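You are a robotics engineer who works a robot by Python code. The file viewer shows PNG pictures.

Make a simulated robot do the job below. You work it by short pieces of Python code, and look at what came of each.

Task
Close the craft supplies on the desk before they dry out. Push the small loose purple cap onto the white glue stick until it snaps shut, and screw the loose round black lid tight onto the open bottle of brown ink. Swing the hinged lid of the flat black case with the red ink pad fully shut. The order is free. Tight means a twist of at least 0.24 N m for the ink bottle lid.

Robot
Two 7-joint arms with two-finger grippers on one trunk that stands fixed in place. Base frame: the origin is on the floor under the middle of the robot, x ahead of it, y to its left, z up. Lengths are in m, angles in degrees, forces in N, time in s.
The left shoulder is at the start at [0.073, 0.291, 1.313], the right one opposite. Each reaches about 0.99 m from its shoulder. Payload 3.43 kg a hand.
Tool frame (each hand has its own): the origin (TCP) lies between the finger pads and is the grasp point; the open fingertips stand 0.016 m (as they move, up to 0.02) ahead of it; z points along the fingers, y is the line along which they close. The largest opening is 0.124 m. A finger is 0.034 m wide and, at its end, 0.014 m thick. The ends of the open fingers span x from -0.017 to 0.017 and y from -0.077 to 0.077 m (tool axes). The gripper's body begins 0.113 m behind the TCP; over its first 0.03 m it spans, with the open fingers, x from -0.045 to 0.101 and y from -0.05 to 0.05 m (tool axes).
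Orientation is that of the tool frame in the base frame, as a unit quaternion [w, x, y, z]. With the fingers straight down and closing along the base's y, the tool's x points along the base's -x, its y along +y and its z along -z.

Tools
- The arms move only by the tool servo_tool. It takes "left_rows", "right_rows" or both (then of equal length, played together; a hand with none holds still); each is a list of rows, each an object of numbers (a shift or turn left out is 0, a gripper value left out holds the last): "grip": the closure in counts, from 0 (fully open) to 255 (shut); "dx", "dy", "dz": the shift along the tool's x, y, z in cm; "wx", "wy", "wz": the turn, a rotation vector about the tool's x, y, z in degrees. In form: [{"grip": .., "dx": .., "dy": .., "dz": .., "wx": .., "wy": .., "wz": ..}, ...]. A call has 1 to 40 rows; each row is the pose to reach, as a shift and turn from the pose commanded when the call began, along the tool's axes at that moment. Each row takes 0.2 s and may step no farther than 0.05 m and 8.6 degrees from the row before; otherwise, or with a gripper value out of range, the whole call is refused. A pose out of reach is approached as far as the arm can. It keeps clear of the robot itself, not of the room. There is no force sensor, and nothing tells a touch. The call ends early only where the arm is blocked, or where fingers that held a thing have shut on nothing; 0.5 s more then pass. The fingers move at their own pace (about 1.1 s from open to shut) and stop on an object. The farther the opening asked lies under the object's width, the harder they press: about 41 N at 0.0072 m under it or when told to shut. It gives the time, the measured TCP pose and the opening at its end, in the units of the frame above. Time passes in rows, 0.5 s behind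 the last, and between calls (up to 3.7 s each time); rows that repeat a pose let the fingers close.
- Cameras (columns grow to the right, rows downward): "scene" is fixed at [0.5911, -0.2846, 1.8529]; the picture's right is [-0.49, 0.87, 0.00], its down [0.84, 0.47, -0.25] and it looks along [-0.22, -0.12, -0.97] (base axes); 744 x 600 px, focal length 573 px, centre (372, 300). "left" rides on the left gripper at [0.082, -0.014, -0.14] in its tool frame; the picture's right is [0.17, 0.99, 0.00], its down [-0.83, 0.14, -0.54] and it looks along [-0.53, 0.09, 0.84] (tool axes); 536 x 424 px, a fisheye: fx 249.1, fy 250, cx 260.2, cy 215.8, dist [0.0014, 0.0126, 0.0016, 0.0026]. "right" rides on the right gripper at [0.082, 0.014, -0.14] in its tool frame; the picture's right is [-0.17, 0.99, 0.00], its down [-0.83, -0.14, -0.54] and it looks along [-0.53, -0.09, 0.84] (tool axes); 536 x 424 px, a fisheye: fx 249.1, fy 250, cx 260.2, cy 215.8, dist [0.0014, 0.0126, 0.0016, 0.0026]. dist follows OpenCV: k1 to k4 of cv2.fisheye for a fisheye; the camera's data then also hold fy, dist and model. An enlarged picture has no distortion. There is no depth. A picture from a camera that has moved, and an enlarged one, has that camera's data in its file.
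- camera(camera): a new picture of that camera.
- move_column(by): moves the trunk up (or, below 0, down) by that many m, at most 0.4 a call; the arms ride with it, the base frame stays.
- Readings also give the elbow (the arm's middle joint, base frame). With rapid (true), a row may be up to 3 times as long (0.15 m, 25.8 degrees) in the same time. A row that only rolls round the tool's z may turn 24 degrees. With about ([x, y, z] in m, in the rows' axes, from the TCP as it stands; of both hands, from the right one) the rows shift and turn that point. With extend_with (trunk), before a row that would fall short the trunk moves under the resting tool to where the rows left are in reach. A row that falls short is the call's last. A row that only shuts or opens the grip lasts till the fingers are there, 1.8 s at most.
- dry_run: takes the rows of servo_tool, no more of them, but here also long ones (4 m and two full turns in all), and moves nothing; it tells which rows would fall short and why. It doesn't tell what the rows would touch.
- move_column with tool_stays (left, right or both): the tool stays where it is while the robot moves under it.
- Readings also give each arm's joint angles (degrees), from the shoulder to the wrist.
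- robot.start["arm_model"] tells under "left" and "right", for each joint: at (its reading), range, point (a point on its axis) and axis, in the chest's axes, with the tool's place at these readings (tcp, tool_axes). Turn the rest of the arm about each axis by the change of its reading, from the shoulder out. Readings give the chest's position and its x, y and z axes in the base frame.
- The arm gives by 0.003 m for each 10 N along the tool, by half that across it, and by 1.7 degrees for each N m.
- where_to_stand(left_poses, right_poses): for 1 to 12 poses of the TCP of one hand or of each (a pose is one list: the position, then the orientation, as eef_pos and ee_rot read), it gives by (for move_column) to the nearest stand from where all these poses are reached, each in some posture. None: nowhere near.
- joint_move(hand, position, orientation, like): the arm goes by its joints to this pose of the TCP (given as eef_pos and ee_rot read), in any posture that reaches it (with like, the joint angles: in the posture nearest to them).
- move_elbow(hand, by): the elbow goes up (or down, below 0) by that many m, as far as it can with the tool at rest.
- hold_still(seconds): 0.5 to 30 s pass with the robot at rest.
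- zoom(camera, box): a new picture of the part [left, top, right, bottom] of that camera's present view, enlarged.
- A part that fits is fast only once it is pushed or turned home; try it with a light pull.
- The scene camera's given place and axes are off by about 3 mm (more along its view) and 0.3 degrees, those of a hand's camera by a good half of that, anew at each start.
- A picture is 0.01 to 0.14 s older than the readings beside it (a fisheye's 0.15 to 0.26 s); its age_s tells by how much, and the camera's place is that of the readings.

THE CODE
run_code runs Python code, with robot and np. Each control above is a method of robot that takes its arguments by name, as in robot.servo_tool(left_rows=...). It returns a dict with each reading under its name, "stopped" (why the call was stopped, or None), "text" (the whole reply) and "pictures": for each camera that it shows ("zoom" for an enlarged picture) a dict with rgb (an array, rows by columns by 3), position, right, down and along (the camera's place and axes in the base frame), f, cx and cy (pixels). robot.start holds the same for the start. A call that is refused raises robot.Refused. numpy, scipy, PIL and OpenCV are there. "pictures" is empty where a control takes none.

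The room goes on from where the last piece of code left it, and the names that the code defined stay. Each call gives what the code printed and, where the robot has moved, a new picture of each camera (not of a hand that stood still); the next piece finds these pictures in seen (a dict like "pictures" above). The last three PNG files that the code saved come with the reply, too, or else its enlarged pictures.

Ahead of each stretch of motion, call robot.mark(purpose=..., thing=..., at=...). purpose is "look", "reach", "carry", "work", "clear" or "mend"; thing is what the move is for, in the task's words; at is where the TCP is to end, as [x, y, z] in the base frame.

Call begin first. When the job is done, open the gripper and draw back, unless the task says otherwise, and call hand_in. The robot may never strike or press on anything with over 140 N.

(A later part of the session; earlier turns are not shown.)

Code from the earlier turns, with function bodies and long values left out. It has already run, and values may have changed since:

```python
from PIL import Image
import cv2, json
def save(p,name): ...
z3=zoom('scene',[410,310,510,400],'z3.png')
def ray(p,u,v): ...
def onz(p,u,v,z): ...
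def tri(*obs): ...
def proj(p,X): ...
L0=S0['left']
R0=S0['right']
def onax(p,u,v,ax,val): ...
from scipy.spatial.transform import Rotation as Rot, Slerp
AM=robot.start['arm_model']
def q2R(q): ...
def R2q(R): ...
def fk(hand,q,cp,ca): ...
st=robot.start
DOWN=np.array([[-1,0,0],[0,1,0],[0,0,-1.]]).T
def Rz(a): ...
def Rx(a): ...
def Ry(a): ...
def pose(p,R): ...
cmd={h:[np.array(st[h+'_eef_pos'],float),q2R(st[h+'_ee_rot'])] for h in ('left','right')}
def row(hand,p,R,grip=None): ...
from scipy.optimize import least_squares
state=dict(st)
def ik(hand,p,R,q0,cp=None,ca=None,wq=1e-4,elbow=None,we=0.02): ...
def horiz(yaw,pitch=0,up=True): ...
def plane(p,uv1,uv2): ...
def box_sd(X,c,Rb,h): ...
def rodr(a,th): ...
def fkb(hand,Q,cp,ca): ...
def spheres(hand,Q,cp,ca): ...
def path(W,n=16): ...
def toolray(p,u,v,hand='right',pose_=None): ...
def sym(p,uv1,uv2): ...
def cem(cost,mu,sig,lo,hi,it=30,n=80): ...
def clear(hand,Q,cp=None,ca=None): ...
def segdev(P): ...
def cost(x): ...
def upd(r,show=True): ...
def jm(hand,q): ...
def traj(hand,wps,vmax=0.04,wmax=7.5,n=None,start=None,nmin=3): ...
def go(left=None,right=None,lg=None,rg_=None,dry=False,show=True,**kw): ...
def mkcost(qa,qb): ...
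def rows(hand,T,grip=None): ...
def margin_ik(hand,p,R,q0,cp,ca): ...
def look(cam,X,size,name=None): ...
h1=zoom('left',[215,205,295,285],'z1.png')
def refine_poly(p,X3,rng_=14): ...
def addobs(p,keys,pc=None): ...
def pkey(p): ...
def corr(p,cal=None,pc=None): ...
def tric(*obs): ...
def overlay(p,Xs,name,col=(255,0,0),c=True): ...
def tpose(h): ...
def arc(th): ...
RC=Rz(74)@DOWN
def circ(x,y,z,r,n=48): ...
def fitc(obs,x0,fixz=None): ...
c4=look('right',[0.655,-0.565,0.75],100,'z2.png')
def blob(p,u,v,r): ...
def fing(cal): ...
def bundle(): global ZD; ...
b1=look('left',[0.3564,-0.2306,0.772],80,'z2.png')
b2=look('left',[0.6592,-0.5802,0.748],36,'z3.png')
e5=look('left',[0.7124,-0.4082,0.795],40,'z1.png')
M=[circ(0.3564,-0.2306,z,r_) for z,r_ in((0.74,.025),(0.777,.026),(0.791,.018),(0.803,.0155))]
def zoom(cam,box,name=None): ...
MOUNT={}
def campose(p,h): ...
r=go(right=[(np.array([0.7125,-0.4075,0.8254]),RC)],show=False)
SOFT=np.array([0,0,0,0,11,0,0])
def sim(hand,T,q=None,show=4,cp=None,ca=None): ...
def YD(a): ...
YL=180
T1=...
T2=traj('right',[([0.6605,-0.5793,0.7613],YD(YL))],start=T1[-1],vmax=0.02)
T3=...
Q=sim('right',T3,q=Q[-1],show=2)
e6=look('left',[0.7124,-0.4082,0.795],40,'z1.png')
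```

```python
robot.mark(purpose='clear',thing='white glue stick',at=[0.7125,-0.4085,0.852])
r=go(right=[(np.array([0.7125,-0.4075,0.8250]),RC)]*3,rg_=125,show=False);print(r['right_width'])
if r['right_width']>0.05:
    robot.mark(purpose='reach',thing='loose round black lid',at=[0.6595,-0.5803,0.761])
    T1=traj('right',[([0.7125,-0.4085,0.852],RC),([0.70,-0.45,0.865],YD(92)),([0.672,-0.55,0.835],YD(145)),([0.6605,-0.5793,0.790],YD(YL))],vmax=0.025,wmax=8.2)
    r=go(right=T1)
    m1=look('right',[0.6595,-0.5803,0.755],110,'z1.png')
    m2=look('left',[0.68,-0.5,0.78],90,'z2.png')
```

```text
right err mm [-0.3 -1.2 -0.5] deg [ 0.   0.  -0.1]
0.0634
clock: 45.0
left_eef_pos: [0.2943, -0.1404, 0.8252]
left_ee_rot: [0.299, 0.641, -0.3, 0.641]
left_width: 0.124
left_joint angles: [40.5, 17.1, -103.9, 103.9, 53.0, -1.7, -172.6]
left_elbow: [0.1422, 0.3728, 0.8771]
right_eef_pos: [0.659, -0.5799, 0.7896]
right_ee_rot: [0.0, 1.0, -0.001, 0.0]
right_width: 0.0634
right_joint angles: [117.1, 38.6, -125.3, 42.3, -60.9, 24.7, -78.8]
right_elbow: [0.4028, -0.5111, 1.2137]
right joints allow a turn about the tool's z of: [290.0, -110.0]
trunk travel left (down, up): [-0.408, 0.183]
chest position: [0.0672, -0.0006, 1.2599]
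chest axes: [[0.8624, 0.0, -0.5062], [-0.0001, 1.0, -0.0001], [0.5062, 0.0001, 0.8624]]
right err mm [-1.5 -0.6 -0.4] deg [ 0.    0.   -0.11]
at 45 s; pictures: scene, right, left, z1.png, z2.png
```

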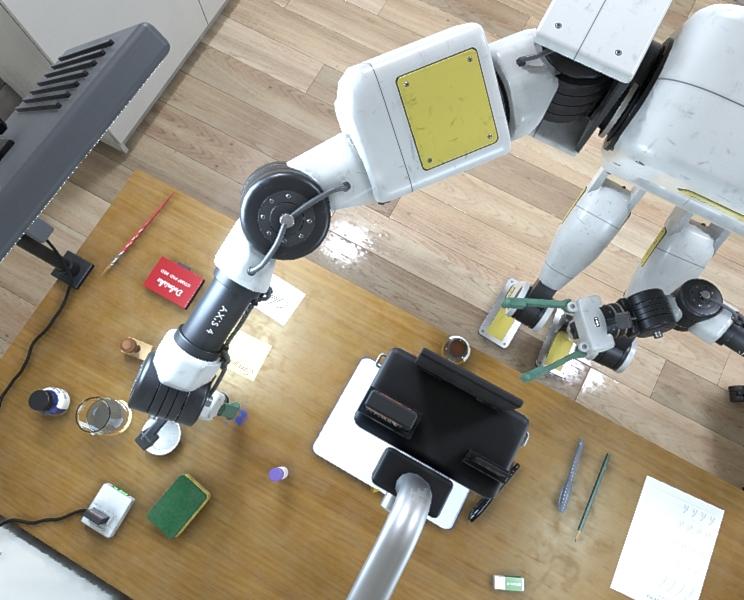

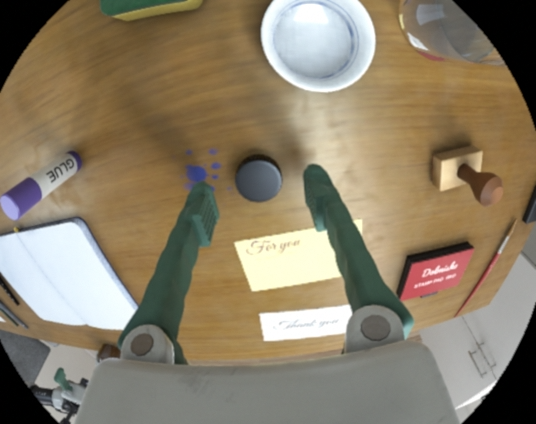

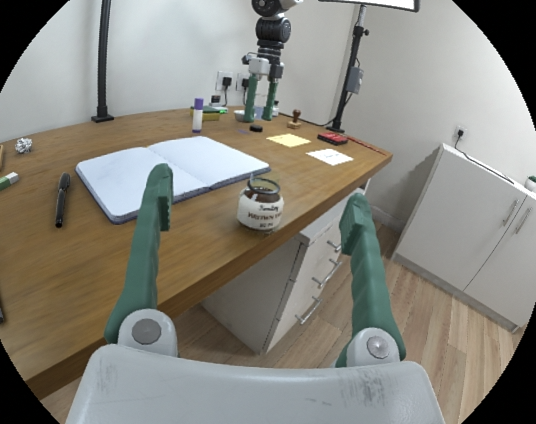

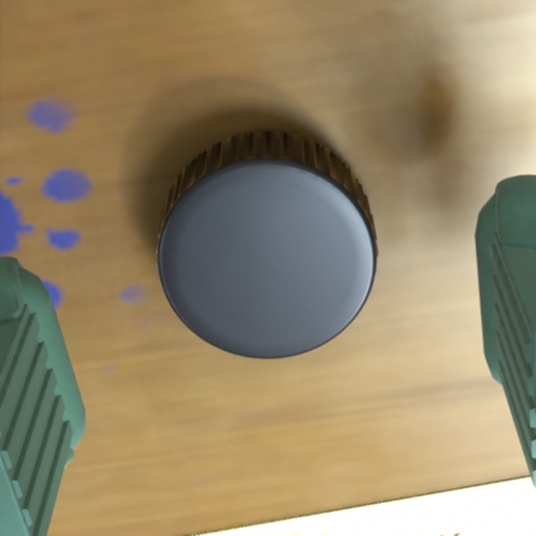

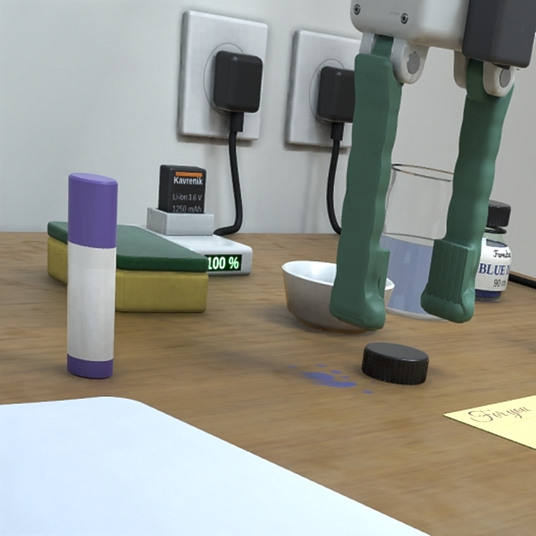

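```python
x,e=fitc([(m1,[(157,260),(377,257),(267,359),(267,158)])],[0.6595,-0.5803,0.752,0.0187],fixz=0.7522);print(x,e)
print(fitc([(m1,[(267,130),(215,144),(320,145),(180,176),(357,180)])],[0.6595,-0.5803,0.74,0.0187],fixz=0.74))
pt=campose(m1,'right')[0];print(pt)
off=x[:2]-pt[:2];print(off)
pL=np.r_[cmd['right'][0][:2]+np.clip(off,-0.003,0.003),0.7612]
r=go(right=traj('right',[(pL,YD(YL))],vmax=0.012),show=False);print(r['right_eef_pos'])
```

```text
[ 0.6608 -0.5811  0.7522  0.0186] 0.23
(array([ 0.6616, -0.5812,  0.74  ,  0.0182]), 0.38)
[ 0.6604 -0.5815  0.7908]
[0.0005 0.0004]
right err mm [-2.1 -0.5 -0.5] deg [ 0.    0.   -0.23]
[0.6589, -0.5794, 0.7607]
at 46 s; pictures: scene, right
```

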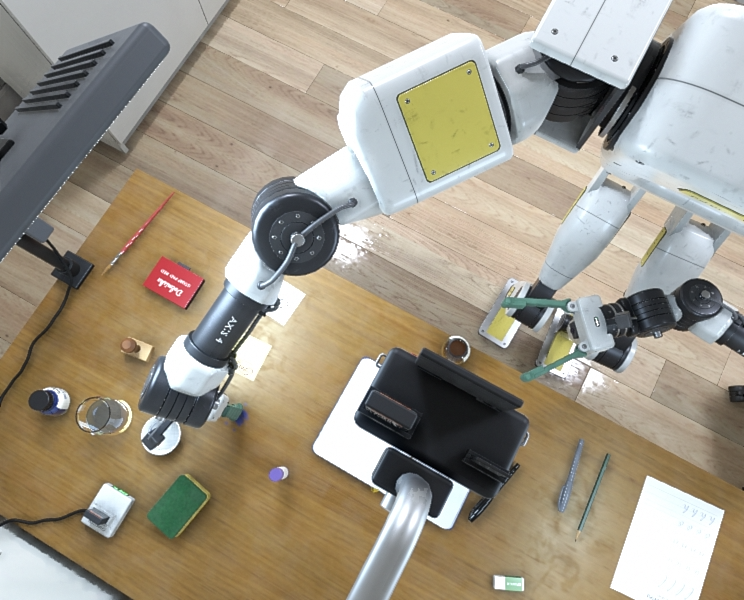

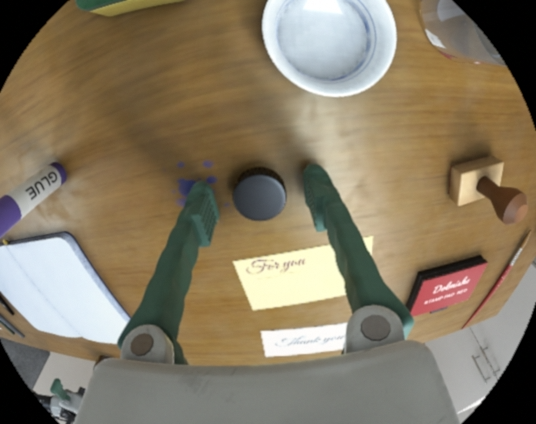

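```python
m3=look('right',[0.6595,-0.5803,0.75],100,'z1.png')
m4=look('left',[0.6595,-0.5803,0.755],42,'z2.png')
```

```text
at 46 s; pictures: z1.png, z2.png
```

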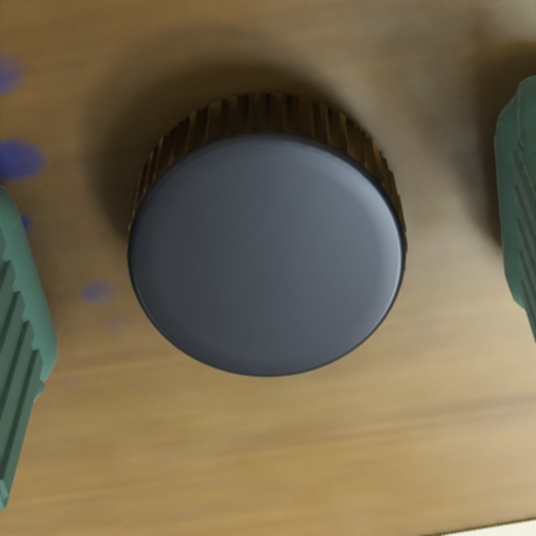

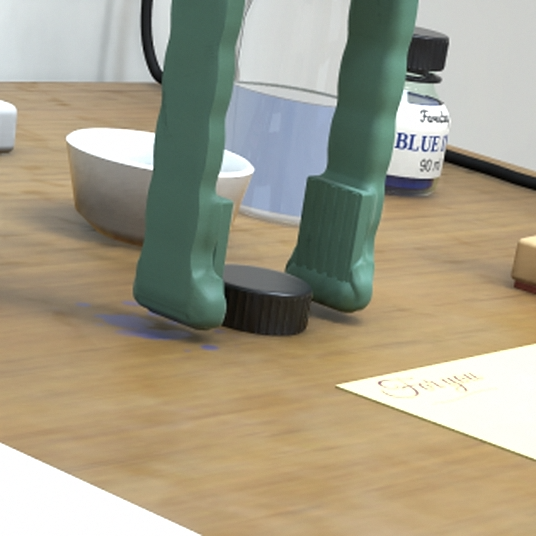

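```python
x,e=fitc([(m3,[(127,256),(407,253),(267,377),(267,133)])],[0.6595,-0.5803,0.752,0.0187],fixz=0.7522);print(x,e)
pt=campose(m3,'right')[0];off=x[:2]-pt[:2];print(pt,off)
pL=np.r_[cmd['right'][0][:2]+np.clip(off,-0.001,0.001),0.7602]
r=go(right=[(pL,YD(YL))]*2,rg_=255,show=False);print(r['right_eef_pos'],r['right_width'])
m5=look('right',[0.6595,-0.5803,0.75],100,'z1.png')
m6=look('left',[0.6595,-0.5803,0.755],42,'z2.png')
B=np.array([0.3572,-0.2303])
YH=-44;uh=np.array([np.cos(np.radians(YH)),np.sin(np.radians(YH)),0]);RH=horiz(YH)
pH=np.r_[B,0.761]+0.003*uh
T3=traj('right',[([0.657,-0.574,0.785],YD(YL+3)),([0.56,-0.42,0.82],YD(235)),([0.45,-0.29,0.838],YD(292)),([0.3572,-0.2303,0.845],YD(345))],vmax=0.035,wmax=8.2)
TLh=traj('left',[(pH-0.055*uh+[0,0,0.012],horiz(-46)),(pH+[0,0,0.002],RH)],n=len(T3))
Q=sim('right',T3,show=4);sim('left',TLh,show=6)
T4=[(np.r_[B,0.825],YD(345))]+[(np.r_[B,0.81],YD(345-40*k)) for k in range(9)]
go(right=T3+T4,left=TLh+[(pH,RH)]*len(T4),dry=True);
```

```text
[ 0.6624 -0.5813  0.7522  0.0183] 0.6
[ 0.6613 -0.5808  0.7614] [ 0.0011 -0.0006]
right err mm [-2.3 -1.2 -1.1] deg [ 0.    0.   -0.23]
[0.6597, -0.5807, 0.7591] 0.0368
0 [ 0.66  -0.578  0.771] [ 115.   37. -126.   40.  -59.   26.  -80.] 0.0 [ 0.404 -0.503  1.201]
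4 [ 0.611 -0.5    0.81 ] [ 126.   47. -126.   75.  -60.   12.  -89.] 0.0 [ 0.366 -0.555  1.26 ]
8 [ 0.548 -0.404  0.823] [ 131.   48. -127.   99.  -60.    3. -101.] 0.0 [ 0.362 -0.558  1.283]
12 [ 0.487 -0.326  0.833] [ 133.   44. -128.  115.  -60.   -3. -115.] 0.0 [ 0.377 -0.539  1.297]
16 [ 0.425 -0.27   0.84 ] [ 134.   38. -128.  127.  -60.   -8. -131.] 0.0 [ 0.4   -0.507  1.305]
20 [ 0.37  -0.235  0.845] [ 133.   31. -127.  137.  -60.  -13. -149.] 0.0 [ 0.422 -0.47   1.307]
22 [ 0.357 -0.23   0.845] [ 133.   30. -127.  139.  -61.  -15. -154.] 0.0 [ 0.427 -0.461  1.306]
{'Lpanel': 0.391, 'Rpanel': 0.059, 'dslr': 0.093, 'desk': 0.009, 'Lpole': 0.441, 'Lpole2': 0.615, 'Rpole': 0.288, 'torso': 0.189, 'shoulder': 0.168, 'head': 0.243}
0 [ 0.295 -0.142  0.825] [  42.   17. -106.  104.   55.   -3. -172.] 0.0 [0.153 0.371 0.878]
6 [ 0.302 -0.164  0.796] [  40.   12. -104.   95.   55.   -0. -169.] 0.0 [0.142 0.339 0.871]
12 [ 0.318 -0.192  0.774] [  39.    6. -102.   85.   55.    1. -165.] 0.0 [0.136 0.3   0.867]
18 [ 0.344 -0.22   0.764] [  39.    1.  -99.   77.   54.    2. -163.] 0.0 [0.139 0.264 0.868]
22 [ 0.359 -0.232  0.763] [  40.   -2.  -98.   74.   53.    2. -161.] 0.0 [0.144 0.248 0.87 ]
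{'Lpanel': 0.219, 'Rpanel': 0.664, 'dslr': 0.522, 'desk': 0.001, 'Lpole': 0.355, 'Lpole2': 0.325, 'Rpole': 0.686, 'torso': 0.089, 'shoulder': 0.284, 'head': 0.304}
every row is in reach
at 48 s; pictures: scene, right, left, z1.png, z2.png
```

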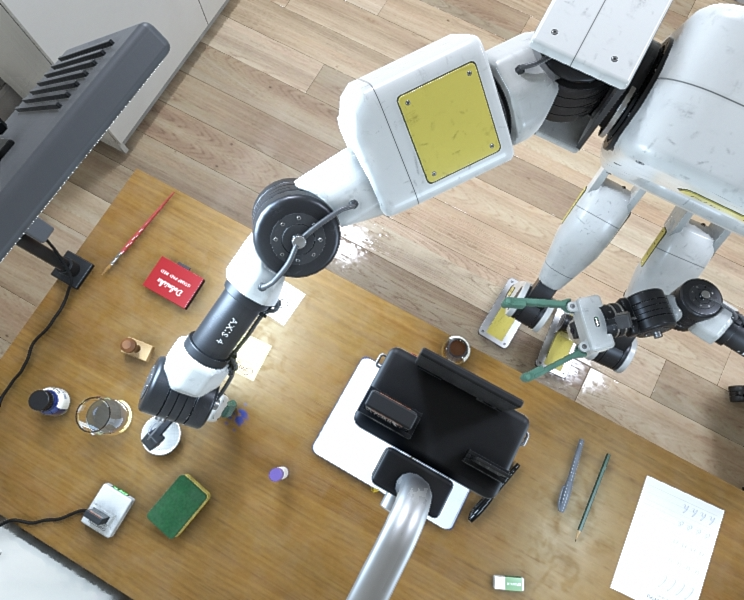

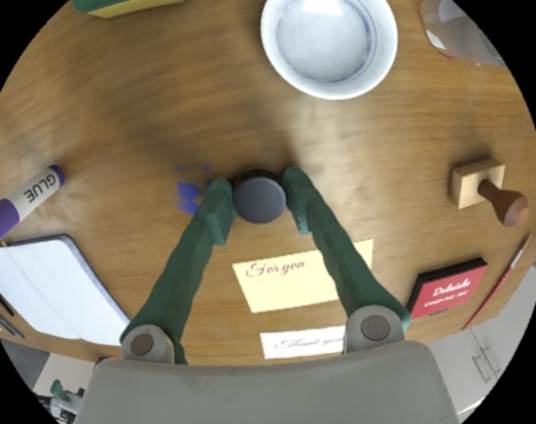

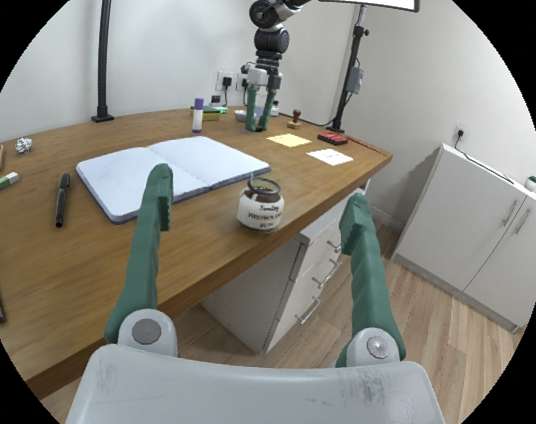

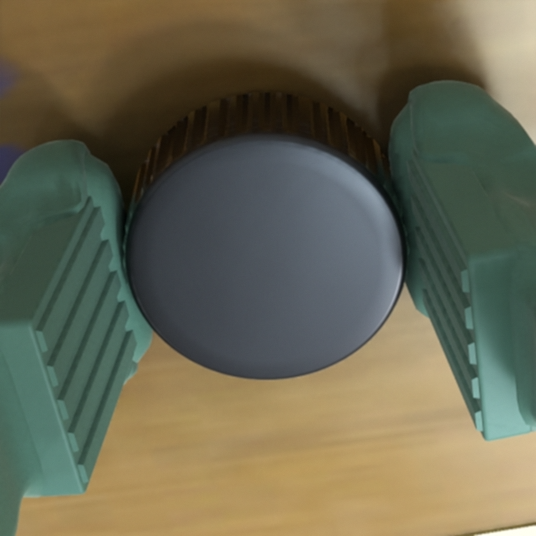

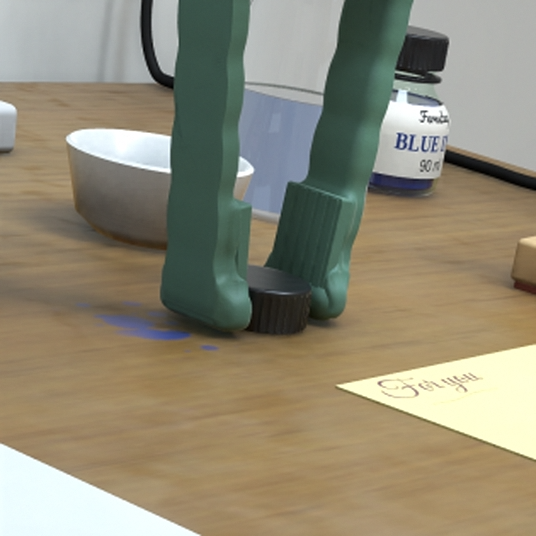

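```python
print('notebook edge',onz(corr(dict(L0,cam='left')),165,135,0.745),onz(corr(dict(L0,cam='left')),200,139,0.745))
x,e=fitc([(m5,[(126,258),(406,255),(266,380),(266,134)])],[0.6595,-0.5803,0.752,0.0187],fixz=0.7522);pt,Rt=campose(m5,'right');print('lid in tool',Rt.T@(x[:3]-pt),x[3])
T3=traj('right',[([0.658,-0.574,0.785],YD(YL+3)),([0.585,-0.42,0.808],YD(235)),([0.47,-0.28,0.836],YD(292)),([0.358,-0.2303,0.842],YD(348))],vmax=0.035,wmax=8.2)
TLh=traj('left',[(pH-0.06*uh+[0,0,0.014],horiz(-46)),(pH+[0,0,0.002],RH)],n=len(T3))
Q=sim('right',T3,show=0);print(len(T3))
r=go(right=T3,left=TLh,dry=True)
if 'every row' in r['text']:
    robot.mark(purpose='carry',thing='loose round black lid',at=[0.3572,-0.2303,0.82])
    r=go(right=T3,left=TLh,lg=[0]*12+[70]*(len(T3)-12))
```

```text
notebook edge [ 0.4442 -0.2402  0.745 ] [ 0.4454 -0.1506  0.745 ]
lid in tool [-0.0002  0.0002  0.0081] 0.018354098551902606
{'Lpanel': 0.393, 'Rpanel': 0.074, 'dslr': 0.089, 'desk': 0.01, 'Lpole': 0.44, 'Lpole2': 0.614, 'Rpole': 0.288, 'torso': 0.191, 'shoulder': 0.17, 'head': 0.241}
23
every row is in reach
clock: 52.6
left_eef_pos: [0.3589, -0.2319, 0.7596]
left_ee_rot: [0.264, 0.658, -0.261, 0.655]
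left_width: 0.09
left_joint angles: [38.1, -1.7, -95.5, 73.3, 51.3, 3.6, -162.5]
left_elbow: [0.1306, 0.2464, 0.8706]
right_eef_pos: [0.3563, -0.2306, 0.841]
right_ee_rot: [-0.001, 0.106, 0.994, -0.001]
right_width: 0.0368
right_joint angles: [130.4, 31.1, -125.2, 138.2, -62.8, -15.6, -157.2]
right_elbow: [0.4273, -0.4709, 1.2924]
left joints allow a turn about the tool's z of: [20.0, -110.0]
right joints allow a turn about the tool's z of: [330.0, -10.0]
trunk travel left (down, up): [-0.408, 0.183]
chest position: [0.0672, -0.0007, 1.2598]
chest axes: [[0.8624, 0.0, -0.5062], [0.0, 1.0, -0.0001], [0.5062, 0.0001, 0.8624]]
left err mm [-0.5  0.5 -3.4] deg [-0.13  0.32  0.41]
right err mm [-1.7 -0.3 -1. ] deg [-0.1   0.13 -0.17]
at 53 s; pictures: scene, right, left
```

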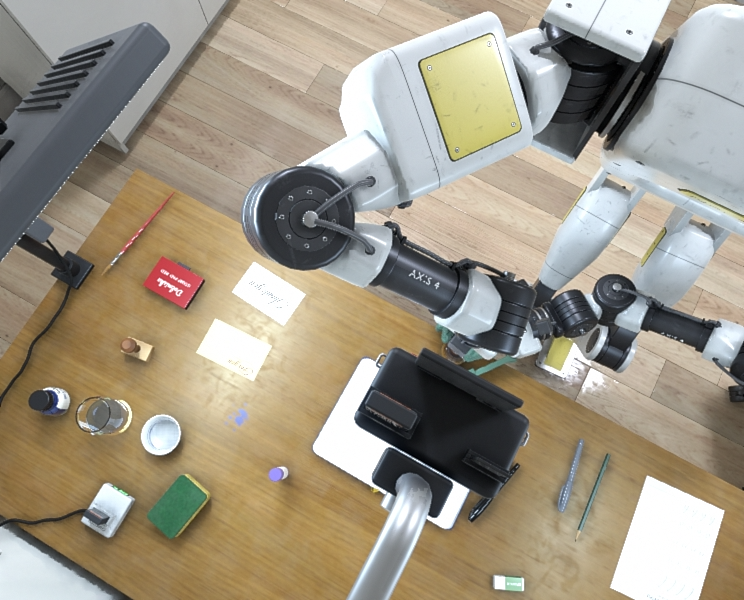

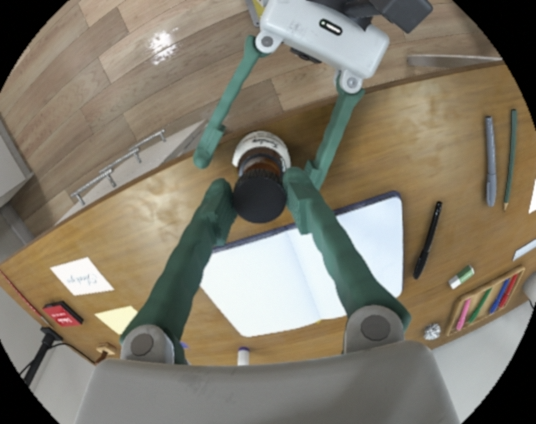

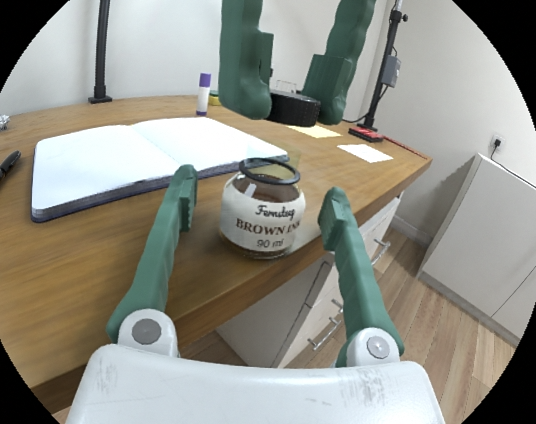

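```python
n1=look('left',np.r_[B,0.785],150,'z1.png')
n2=look('right',np.r_[B,0.795],120,'z2.png')
```

```text
at 53 s; pictures: z1.png, z2.png
```

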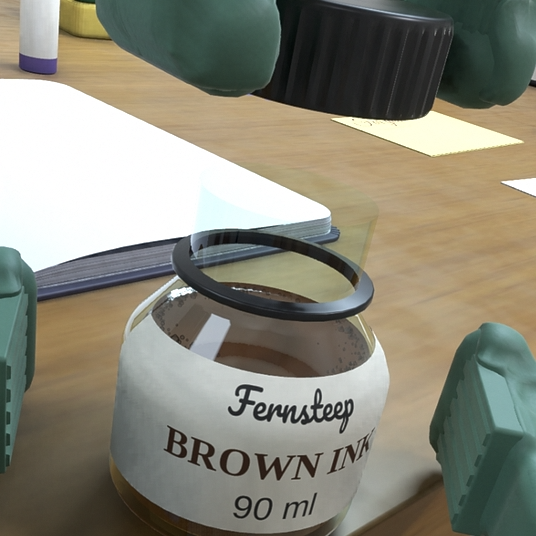

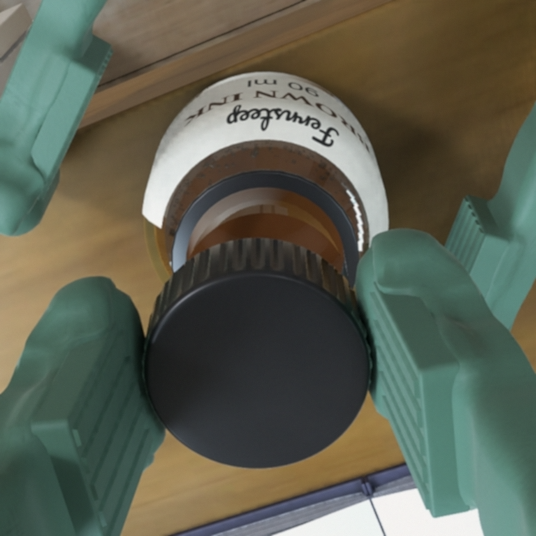

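```python
x,e=fitc([(n1,[(172,257),(374,291),(245,229),(295,314)])],[0.3572,-0.2303,0.7905,0.0184],fixz=0.7905);print(x,e)
pt,Rt=campose(n1,'left');print('left tcp',pt,'bottle in left tool',Rt.T@(x[:3]-pt))
x2,e=fitc([(n2,[(172,260),(357,258),(265,171),(200,196),(330,195)])],[0.3572,-0.2303,0.7905,0.0184],fixz=0.789);print(x2,e,campose(n2,'right')[0])
n3=zoom('right',[180,20,400,240])
print('fingertips',[onz(corr(n2),u,v,0.775) for u,v in ((28,228),(487,325))])
overlay(n3,[[pt+Rt@[0.015,y,z] for y in(-0.045,0,0.045) for z in(-0.02,0,0.018)],circ(*B,0.776,0.025)],'z1.png');
```

```text
[ 0.3561 -0.2298  0.7905  0.0182] 0.07
left tcp [ 0.3586 -0.2329  0.7609] bottle in left tool [ 0.0296 -0.0004 -0.004 ]
[ 0.3565 -0.2291  0.789   0.0183] 0.34 [ 0.357  -0.2311  0.8406]
fingertips [array([ 0.3369, -0.2744,  0.775 ]), array([ 0.3942, -0.1913,  0.775 ])]
at 53 s; pictures: z1.png
```

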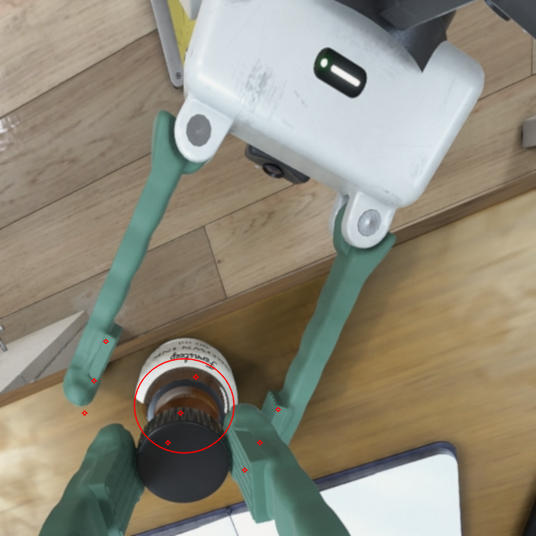

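```python
Y0=348
TR=traj('right',[([0.3577,-0.2288,0.8280],YD(Y0))],n=4)
r=go(right=TR,left=[tuple(cmd['left'])]*4,lg=[125,145,255,255]);
```

```text
clock: 53.8
left_eef_pos: [0.3589, -0.2319, 0.7597]
left_ee_rot: [0.264, 0.658, -0.261, 0.655]
left_width: 0.0455
left_joint angles: [38.0, -1.7, -95.4, 73.3, 51.4, 3.6, -162.6]
left_elbow: [0.1306, 0.2464, 0.8706]
right_eef_pos: [0.3572, -0.2301, 0.8265]
right_ee_rot: [-0.001, 0.107, 0.994, 0.0]
right_width: 0.0368
right_joint angles: [128.3, 30.7, -125.7, 136.6, -62.3, -17.3, -158.3]
right_elbow: [0.4299, -0.4644, 1.2778]
left joints allow a turn about the tool's z of: [20.0, -110.0]
right joints allow a turn about the tool's z of: [330.0, -10.0]
trunk travel left (down, up): [-0.408, 0.183]
chest position: [0.067, -0.0008, 1.2598]
chest axes: [[0.8625, 0.0, -0.5061], [0.0, 1.0, 0.0], [0.5061, 0.0, 0.8625]]
left err mm [-0.5  0.5 -3.3] deg [-0.13  0.32  0.41]
right err mm [-0.5 -1.3 -1.5] deg [ 0.01  0.11 -0.29]
at 54 s; pictures: scene, right, left
```

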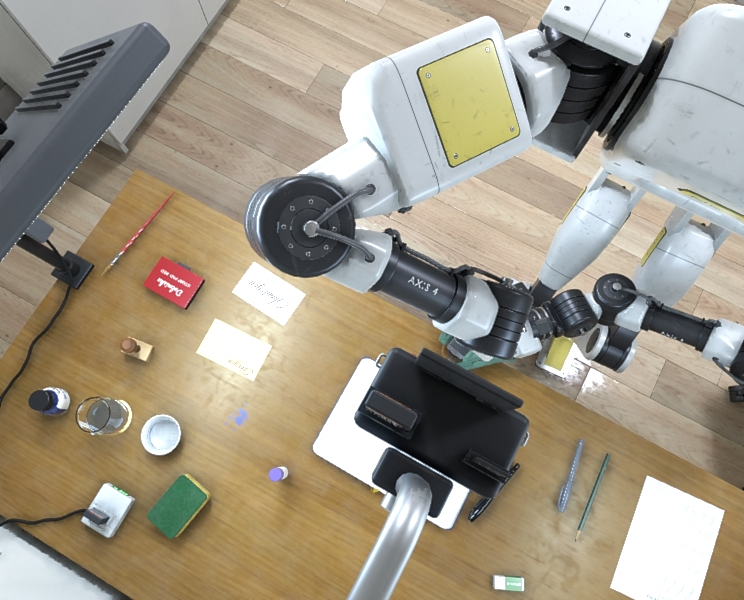

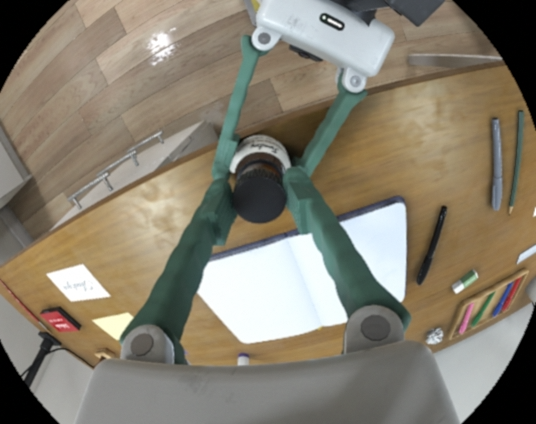

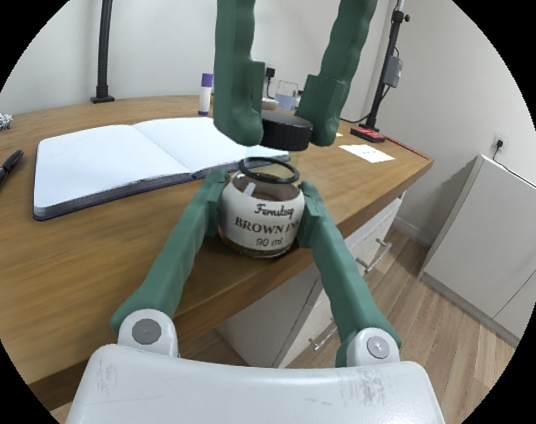

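```python
n1=look('left',np.r_[B,0.797],110,'z1.png')
n2=look('right',np.r_[B,0.802],90,'z2.png')
```

```text
at 54 s; pictures: z1.png, z2.png
```

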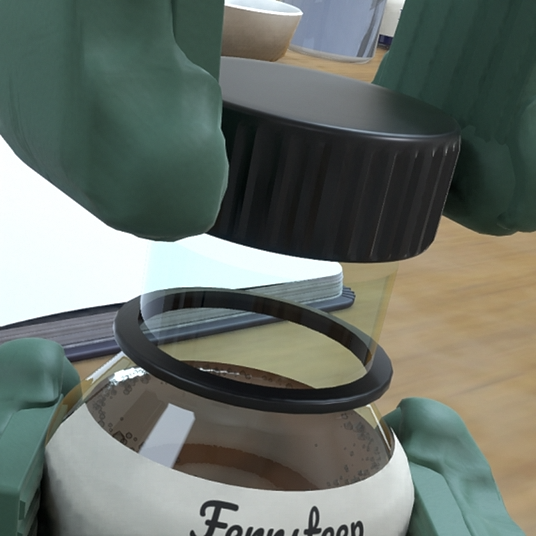

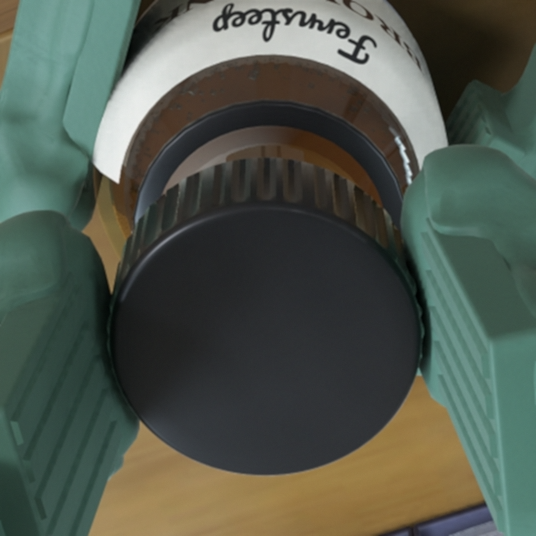

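```python
def fitr(obs,x0,r_):
    cp=[(corr(p),pts) for p,pts in obs]
    def f(x):
        C=circ(x[0],x[1],x[2],r_,720);e=[]
        for p,pts in cp:
            uv=proj(p,C).astype(np.float32);e+=[cv2.pointPolygonTest(uv,(float(a),float(b_)),True) for a,b_ in pts]
        return np.array(e)
    s=least_squares(f,np.array(x0,float),diff_step=2e-4,x_scale=1e-3);return s.x,round(float(np.sqrt(np.mean(s.fun**2))),2)
colL=[(113,322),(392,371),(205,287),(300,402),(200,386)]
rimL=[(207,233),(260,250),(320,260),(380,263),(415,257),(434,240)]
topL=[(222,108),(300,127),(400,139),(450,136),(461,127),(420,98),(340,73),(240,57)]
colR=[(268,100),(200,120),(340,121),(145,183),(395,183)]
print('L collar',fitr([(n1,colL)],[.356,-.23,.79],.0183))
print('L rim',fitr([(n1,rimL)],[.356,-.23,.807],.0183))
print('L top',fitr([(n1,topL)],[.356,-.23,.82],.0178))
print('R collar',fitc([(n2,colR)],[.356,-.23,.79,.0183],fixz=0.789))
pt,Rt=campose(n2,'right');print(pt)
print('R top',fitc([(n2,[(109,338),(424,335),(267,475),(267,202)])],[.356,-.23,.82,.0183],fixz=pt[2]-0.0081))
print('R rim',fitc([(n2,[(268,158),(205,170),(330,171),(150,208),(385,210)])],[.356,-.23,.82,.0183],fixz=pt[2]-0.0203))
M=[circ(0.3561,-0.2298,z,r_) for z,r_ in((0.7905,.0183),(0.803,.0155),(0.8075,.0183),(0.8205,.0178))]
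overlay(n1,M,'z1.png');
```

```text
L collar (array([ 0.3577, -0.2305,  0.7906]), 0.8)
L rim (array([ 0.3565, -0.2299,  0.8082]), 0.56)
L top (array([ 0.3512, -0.2215,  0.8229]), 0.98)
R collar (array([ 0.3568, -0.2288,  0.789 ,  0.0179]), 0.76)
[ 0.3577 -0.2299  0.8275]
R top (array([ 0.3579, -0.2296,  0.8194,  0.0185]), 0.74)
R rim (array([ 0.358 , -0.2296,  0.8072,  0.0188]), 0.12)
at 54 s; pictures: z1.png
```

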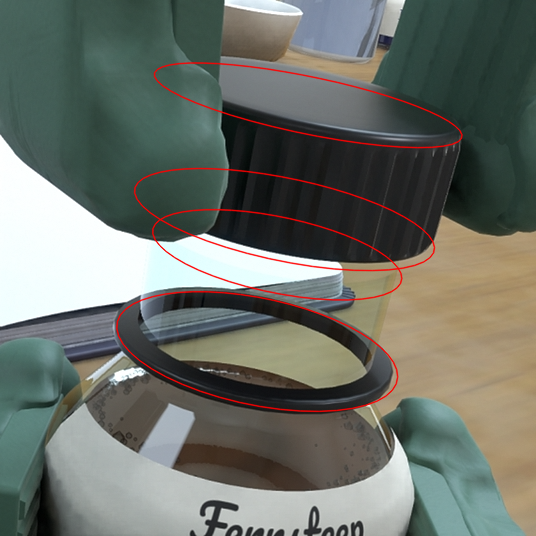

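```python
PX=np.array([0.3576,-0.2280])
r=go(right=traj('right',[(np.r_[PX,0.823],YD(Y0)),(np.r_[PX,0.8155],YD(Y0))],vmax=0.005),show=False);print(r['right_eef_pos'],r['left_eef_pos'],r['right_width'],r['left_width'])
```

```text
right err mm [-1.2 -1.7 -0.4] deg [0.   0.   0.29]
[0.3564, -0.2297, 0.8151] [0.3587, -0.232, 0.7598] 0.0368 0.0455
at 55 s; pictures: scene, right, left
```

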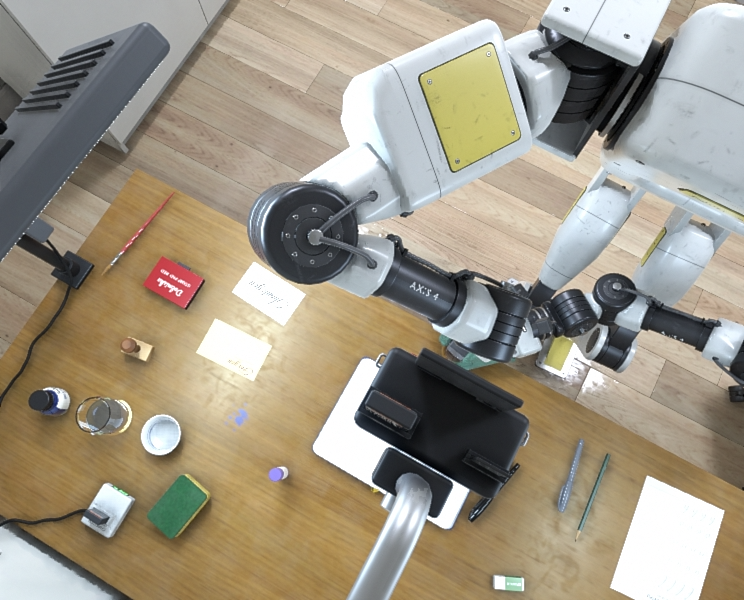

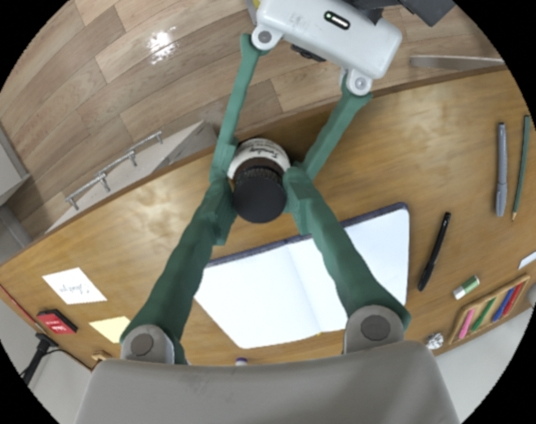

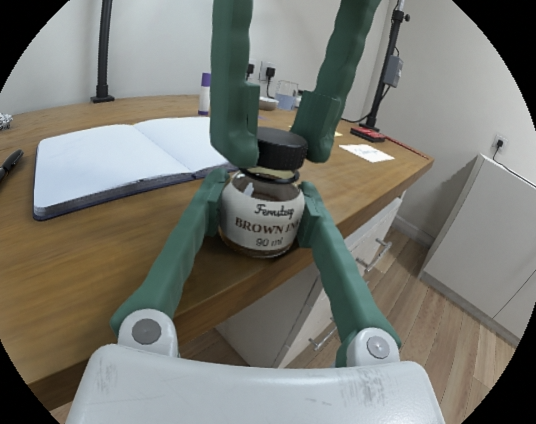

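```python
BOXL=[205,100,335,230]
o1=zoom('left',BOXL,'z1.png')
o2=look('right',np.r_[B,0.80],100,'z2.png');print(campose(o2,'right')[0])
```

```text
[ 0.3567 -0.2291  0.8163]
at 55 s; pictures: z1.png, z2.png
```

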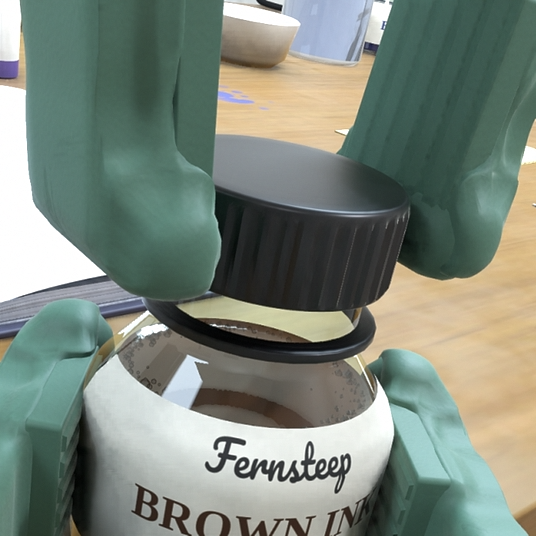

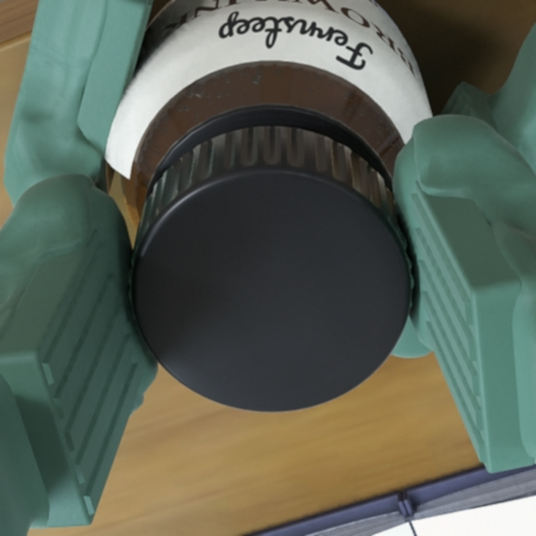

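```python
robot.mark(purpose='work',thing='black lid onto the open bottle of brown ink',at=[0.357,-0.229,0.813])
LOG=[]
def yawerr(r,h): return float(np.degrees(Rot.from_matrix(q2R(r[h+'_ee_rot'])@cmd[h][1].T).as_rotvec())[2])
def turn(seq):
    r=go(right=[(np.r_[PX,z],YD(y)) for y,z in seq],show=False)
    print('turned',Y0-seq[-1][0],'R',r['right_eef_pos'],'L',r['left_eef_pos'],'yaw err R/L',round(yawerr(r,'right'),2),round(yawerr(r,'left'),2),'w',r['right_width'],r['left_width'],'J',r['right_joint angles'],r['right_elbow'])
    return r
r=turn([(Y0,0.8135)]+[(Y0-a_,0.8135) for a_ in (6,18,33,48,63,78,93,108,123,138,153,168,180)])
```

```text
right err mm [ 0.1 -1.6  1.1] deg [-0.14 -0.22  0.29]
turned 180 R [0.3577, -0.2296, 0.8146] L [0.3587, -0.2318, 0.7597] yaw err R/L 0.29 0.34 w 0.0368 0.0455 J [123.6, 31.9, -122.5, 135.2, -65.4, -19.3, 20.0] [0.426, -0.4722, 1.2563]
at 58 s; pictures: scene, right, left
```

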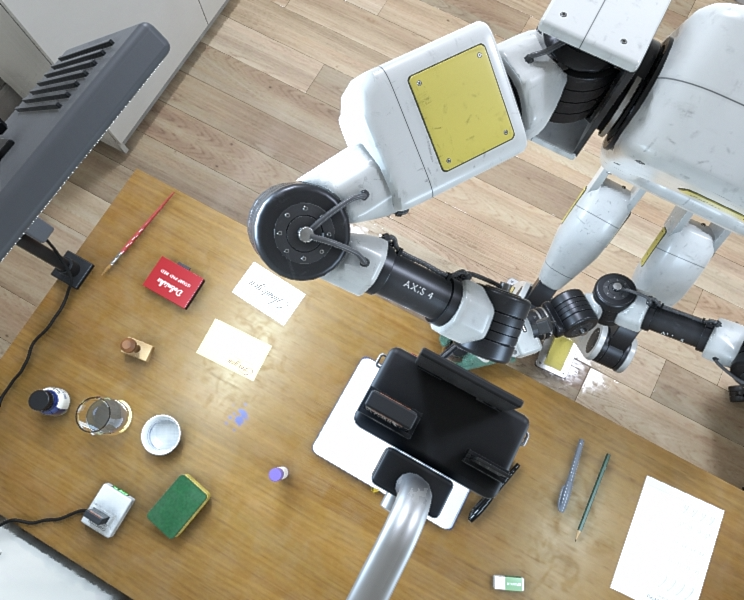

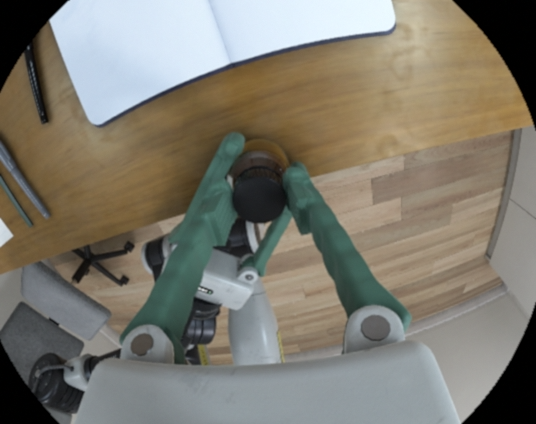

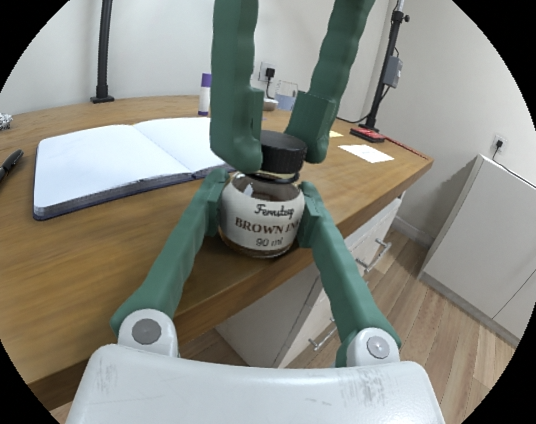

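```python
o3=zoom('left',BOXL);Image.fromarray(np.hstack([o1['rgb'],o3['rgb']])).save('z1.png')
o4=look('right',np.r_[B,0.80],100);print(campose(o4,'right')[0])
```

```text
[ 0.3588 -0.2293  0.8151]
at 58 s; pictures: z1.png
```

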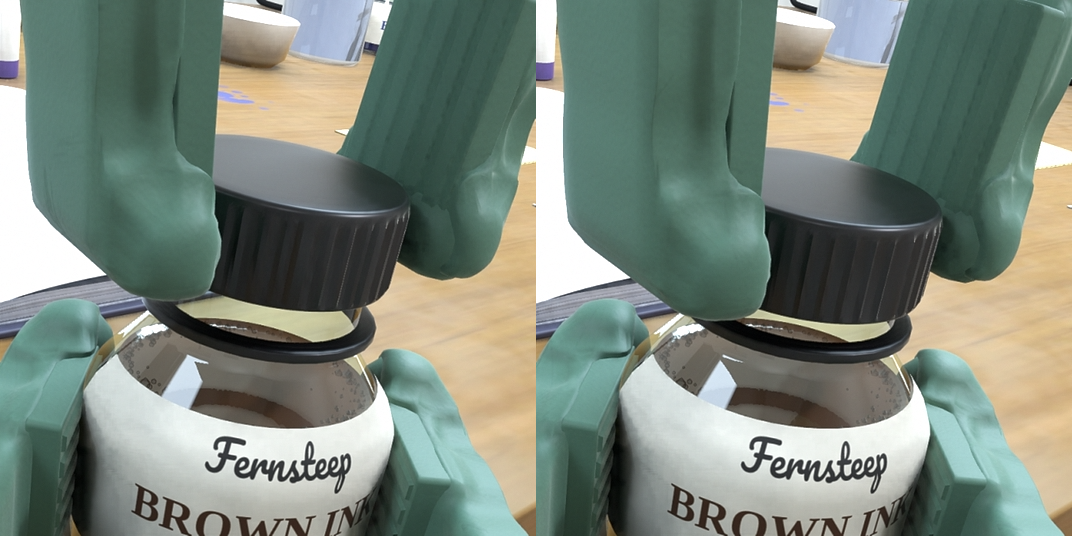

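```python
ang=180
r=turn([(Y0-186,0.8125)]+[(Y0-a_,0.8125) for a_ in (200,215,230,245,258,268)]);ang=268
while ang<325 and not r['stopped'] and yawerr(r,'right')<0.75 and yawerr(r,'left')>0.0:
    a2=min(ang+19,325)
    r=turn([(Y0-(ang+a2)/2,0.8125),(Y0-a2,0.8125)]);ang=a2
```

```text
right err mm [-0.8 -1.5  1. ] deg [-0.41 -0.05  0.83]
turned 268 R [0.3568, -0.2295, 0.8135] L [0.3584, -0.2317, 0.7598] yaw err R/L 0.83 -0.31 w 0.0368 0.0455 J [122.5, 32.3, -120.9, 135.2, -67.1, -19.4, 107.6] [0.4266, -0.4726, 1.2489]
at 60 s; pictures: scene, right, left
```

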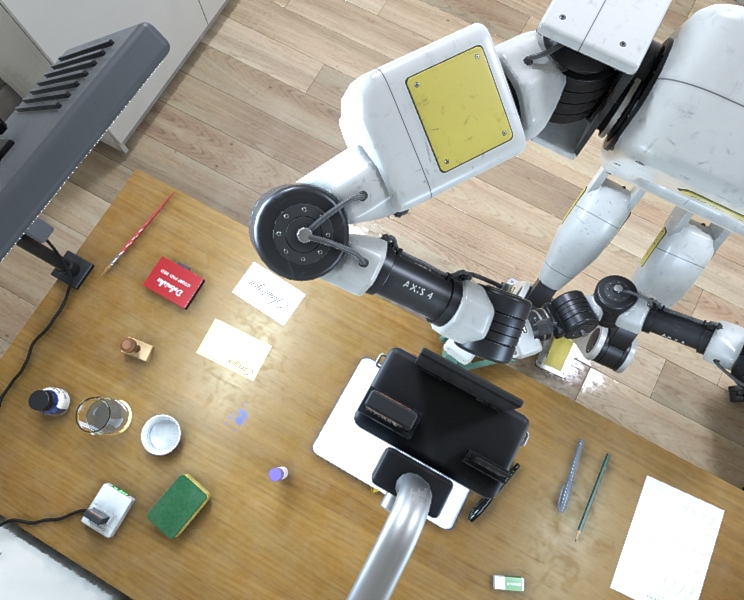

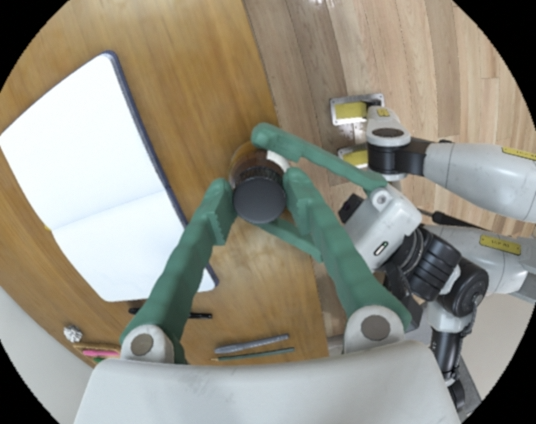

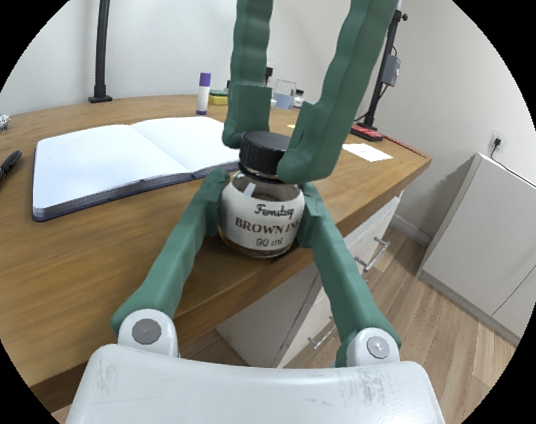

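```python
o5=zoom('left',BOXL);Image.fromarray(np.hstack([o3['rgb'],o5['rgb']])).save('z1.png')
BOXR=[210,140,310,240]
o6=zoom('right',BOXR,'z2.png');print(campose(o6,'right')[0]);print(r['text'])
```

```text
[ 0.3572 -0.2293  0.8133]
clock: 59.9
left_eef_pos: [0.3584, -0.2317, 0.7598]
left_ee_rot: [0.268, 0.656, -0.265, 0.653]
left_width: 0.0455
left_joint angles: [38.5, -1.2, -95.6, 73.9, 50.7, 3.5, -162.3]
left_elbow: [0.1358, 0.252, 0.8721]
right_eef_pos: [0.3568, -0.2295, 0.8135]
right_ee_rot: [-0.002, -0.648, 0.761, -0.003]
right_width: 0.0368
right_joint angles: [122.5, 32.3, -120.9, 135.2, -67.1, -19.4, 107.6]
right_elbow: [0.4266, -0.4726, 1.2489]
right joints allow a turn about the tool's z of: [60.0, -280.0]
trunk travel left (down, up): [-0.408, 0.183]
chest position: [0.0669, -0.0005, 1.2594]
chest axes: [[0.8623, -0.0002, -0.5064], [0.0, 1.0, -0.0002], [0.5064, 0.0002, 0.8623]]
at 60 s; pictures: z1.png, z2.png
```

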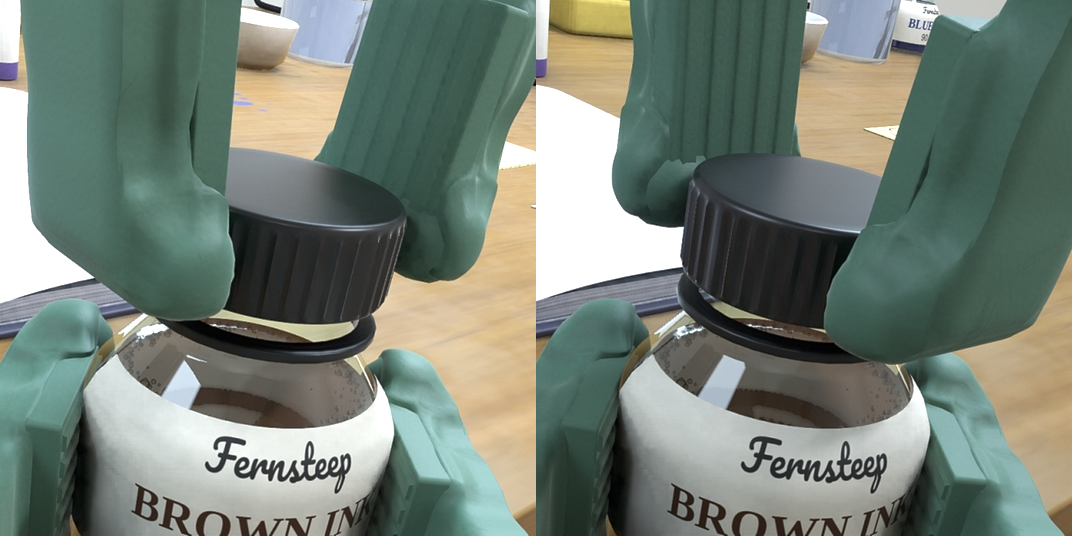

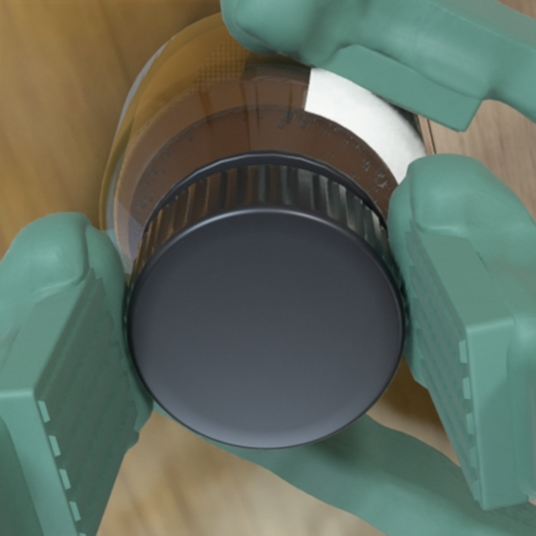

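```python
r=turn([(Y0-273,0.8125),(Y0-278,0.8125)]);ang=278
```

```text
right err mm [-1.2 -0.3  0.4] deg [0.19 0.13 1.2 ]
turned 278 R [0.3564, -0.2283, 0.8129] L [0.3579, -0.2328, 0.7609] yaw err R/L 1.2 -0.72 w 0.0368 0.0455 J [122.3, 32.7, -120.8, 135.2, -66.8, -19.5, 116.9] [0.4256, -0.4746, 1.2512]
at 61 s; pictures: scene, right, left
```

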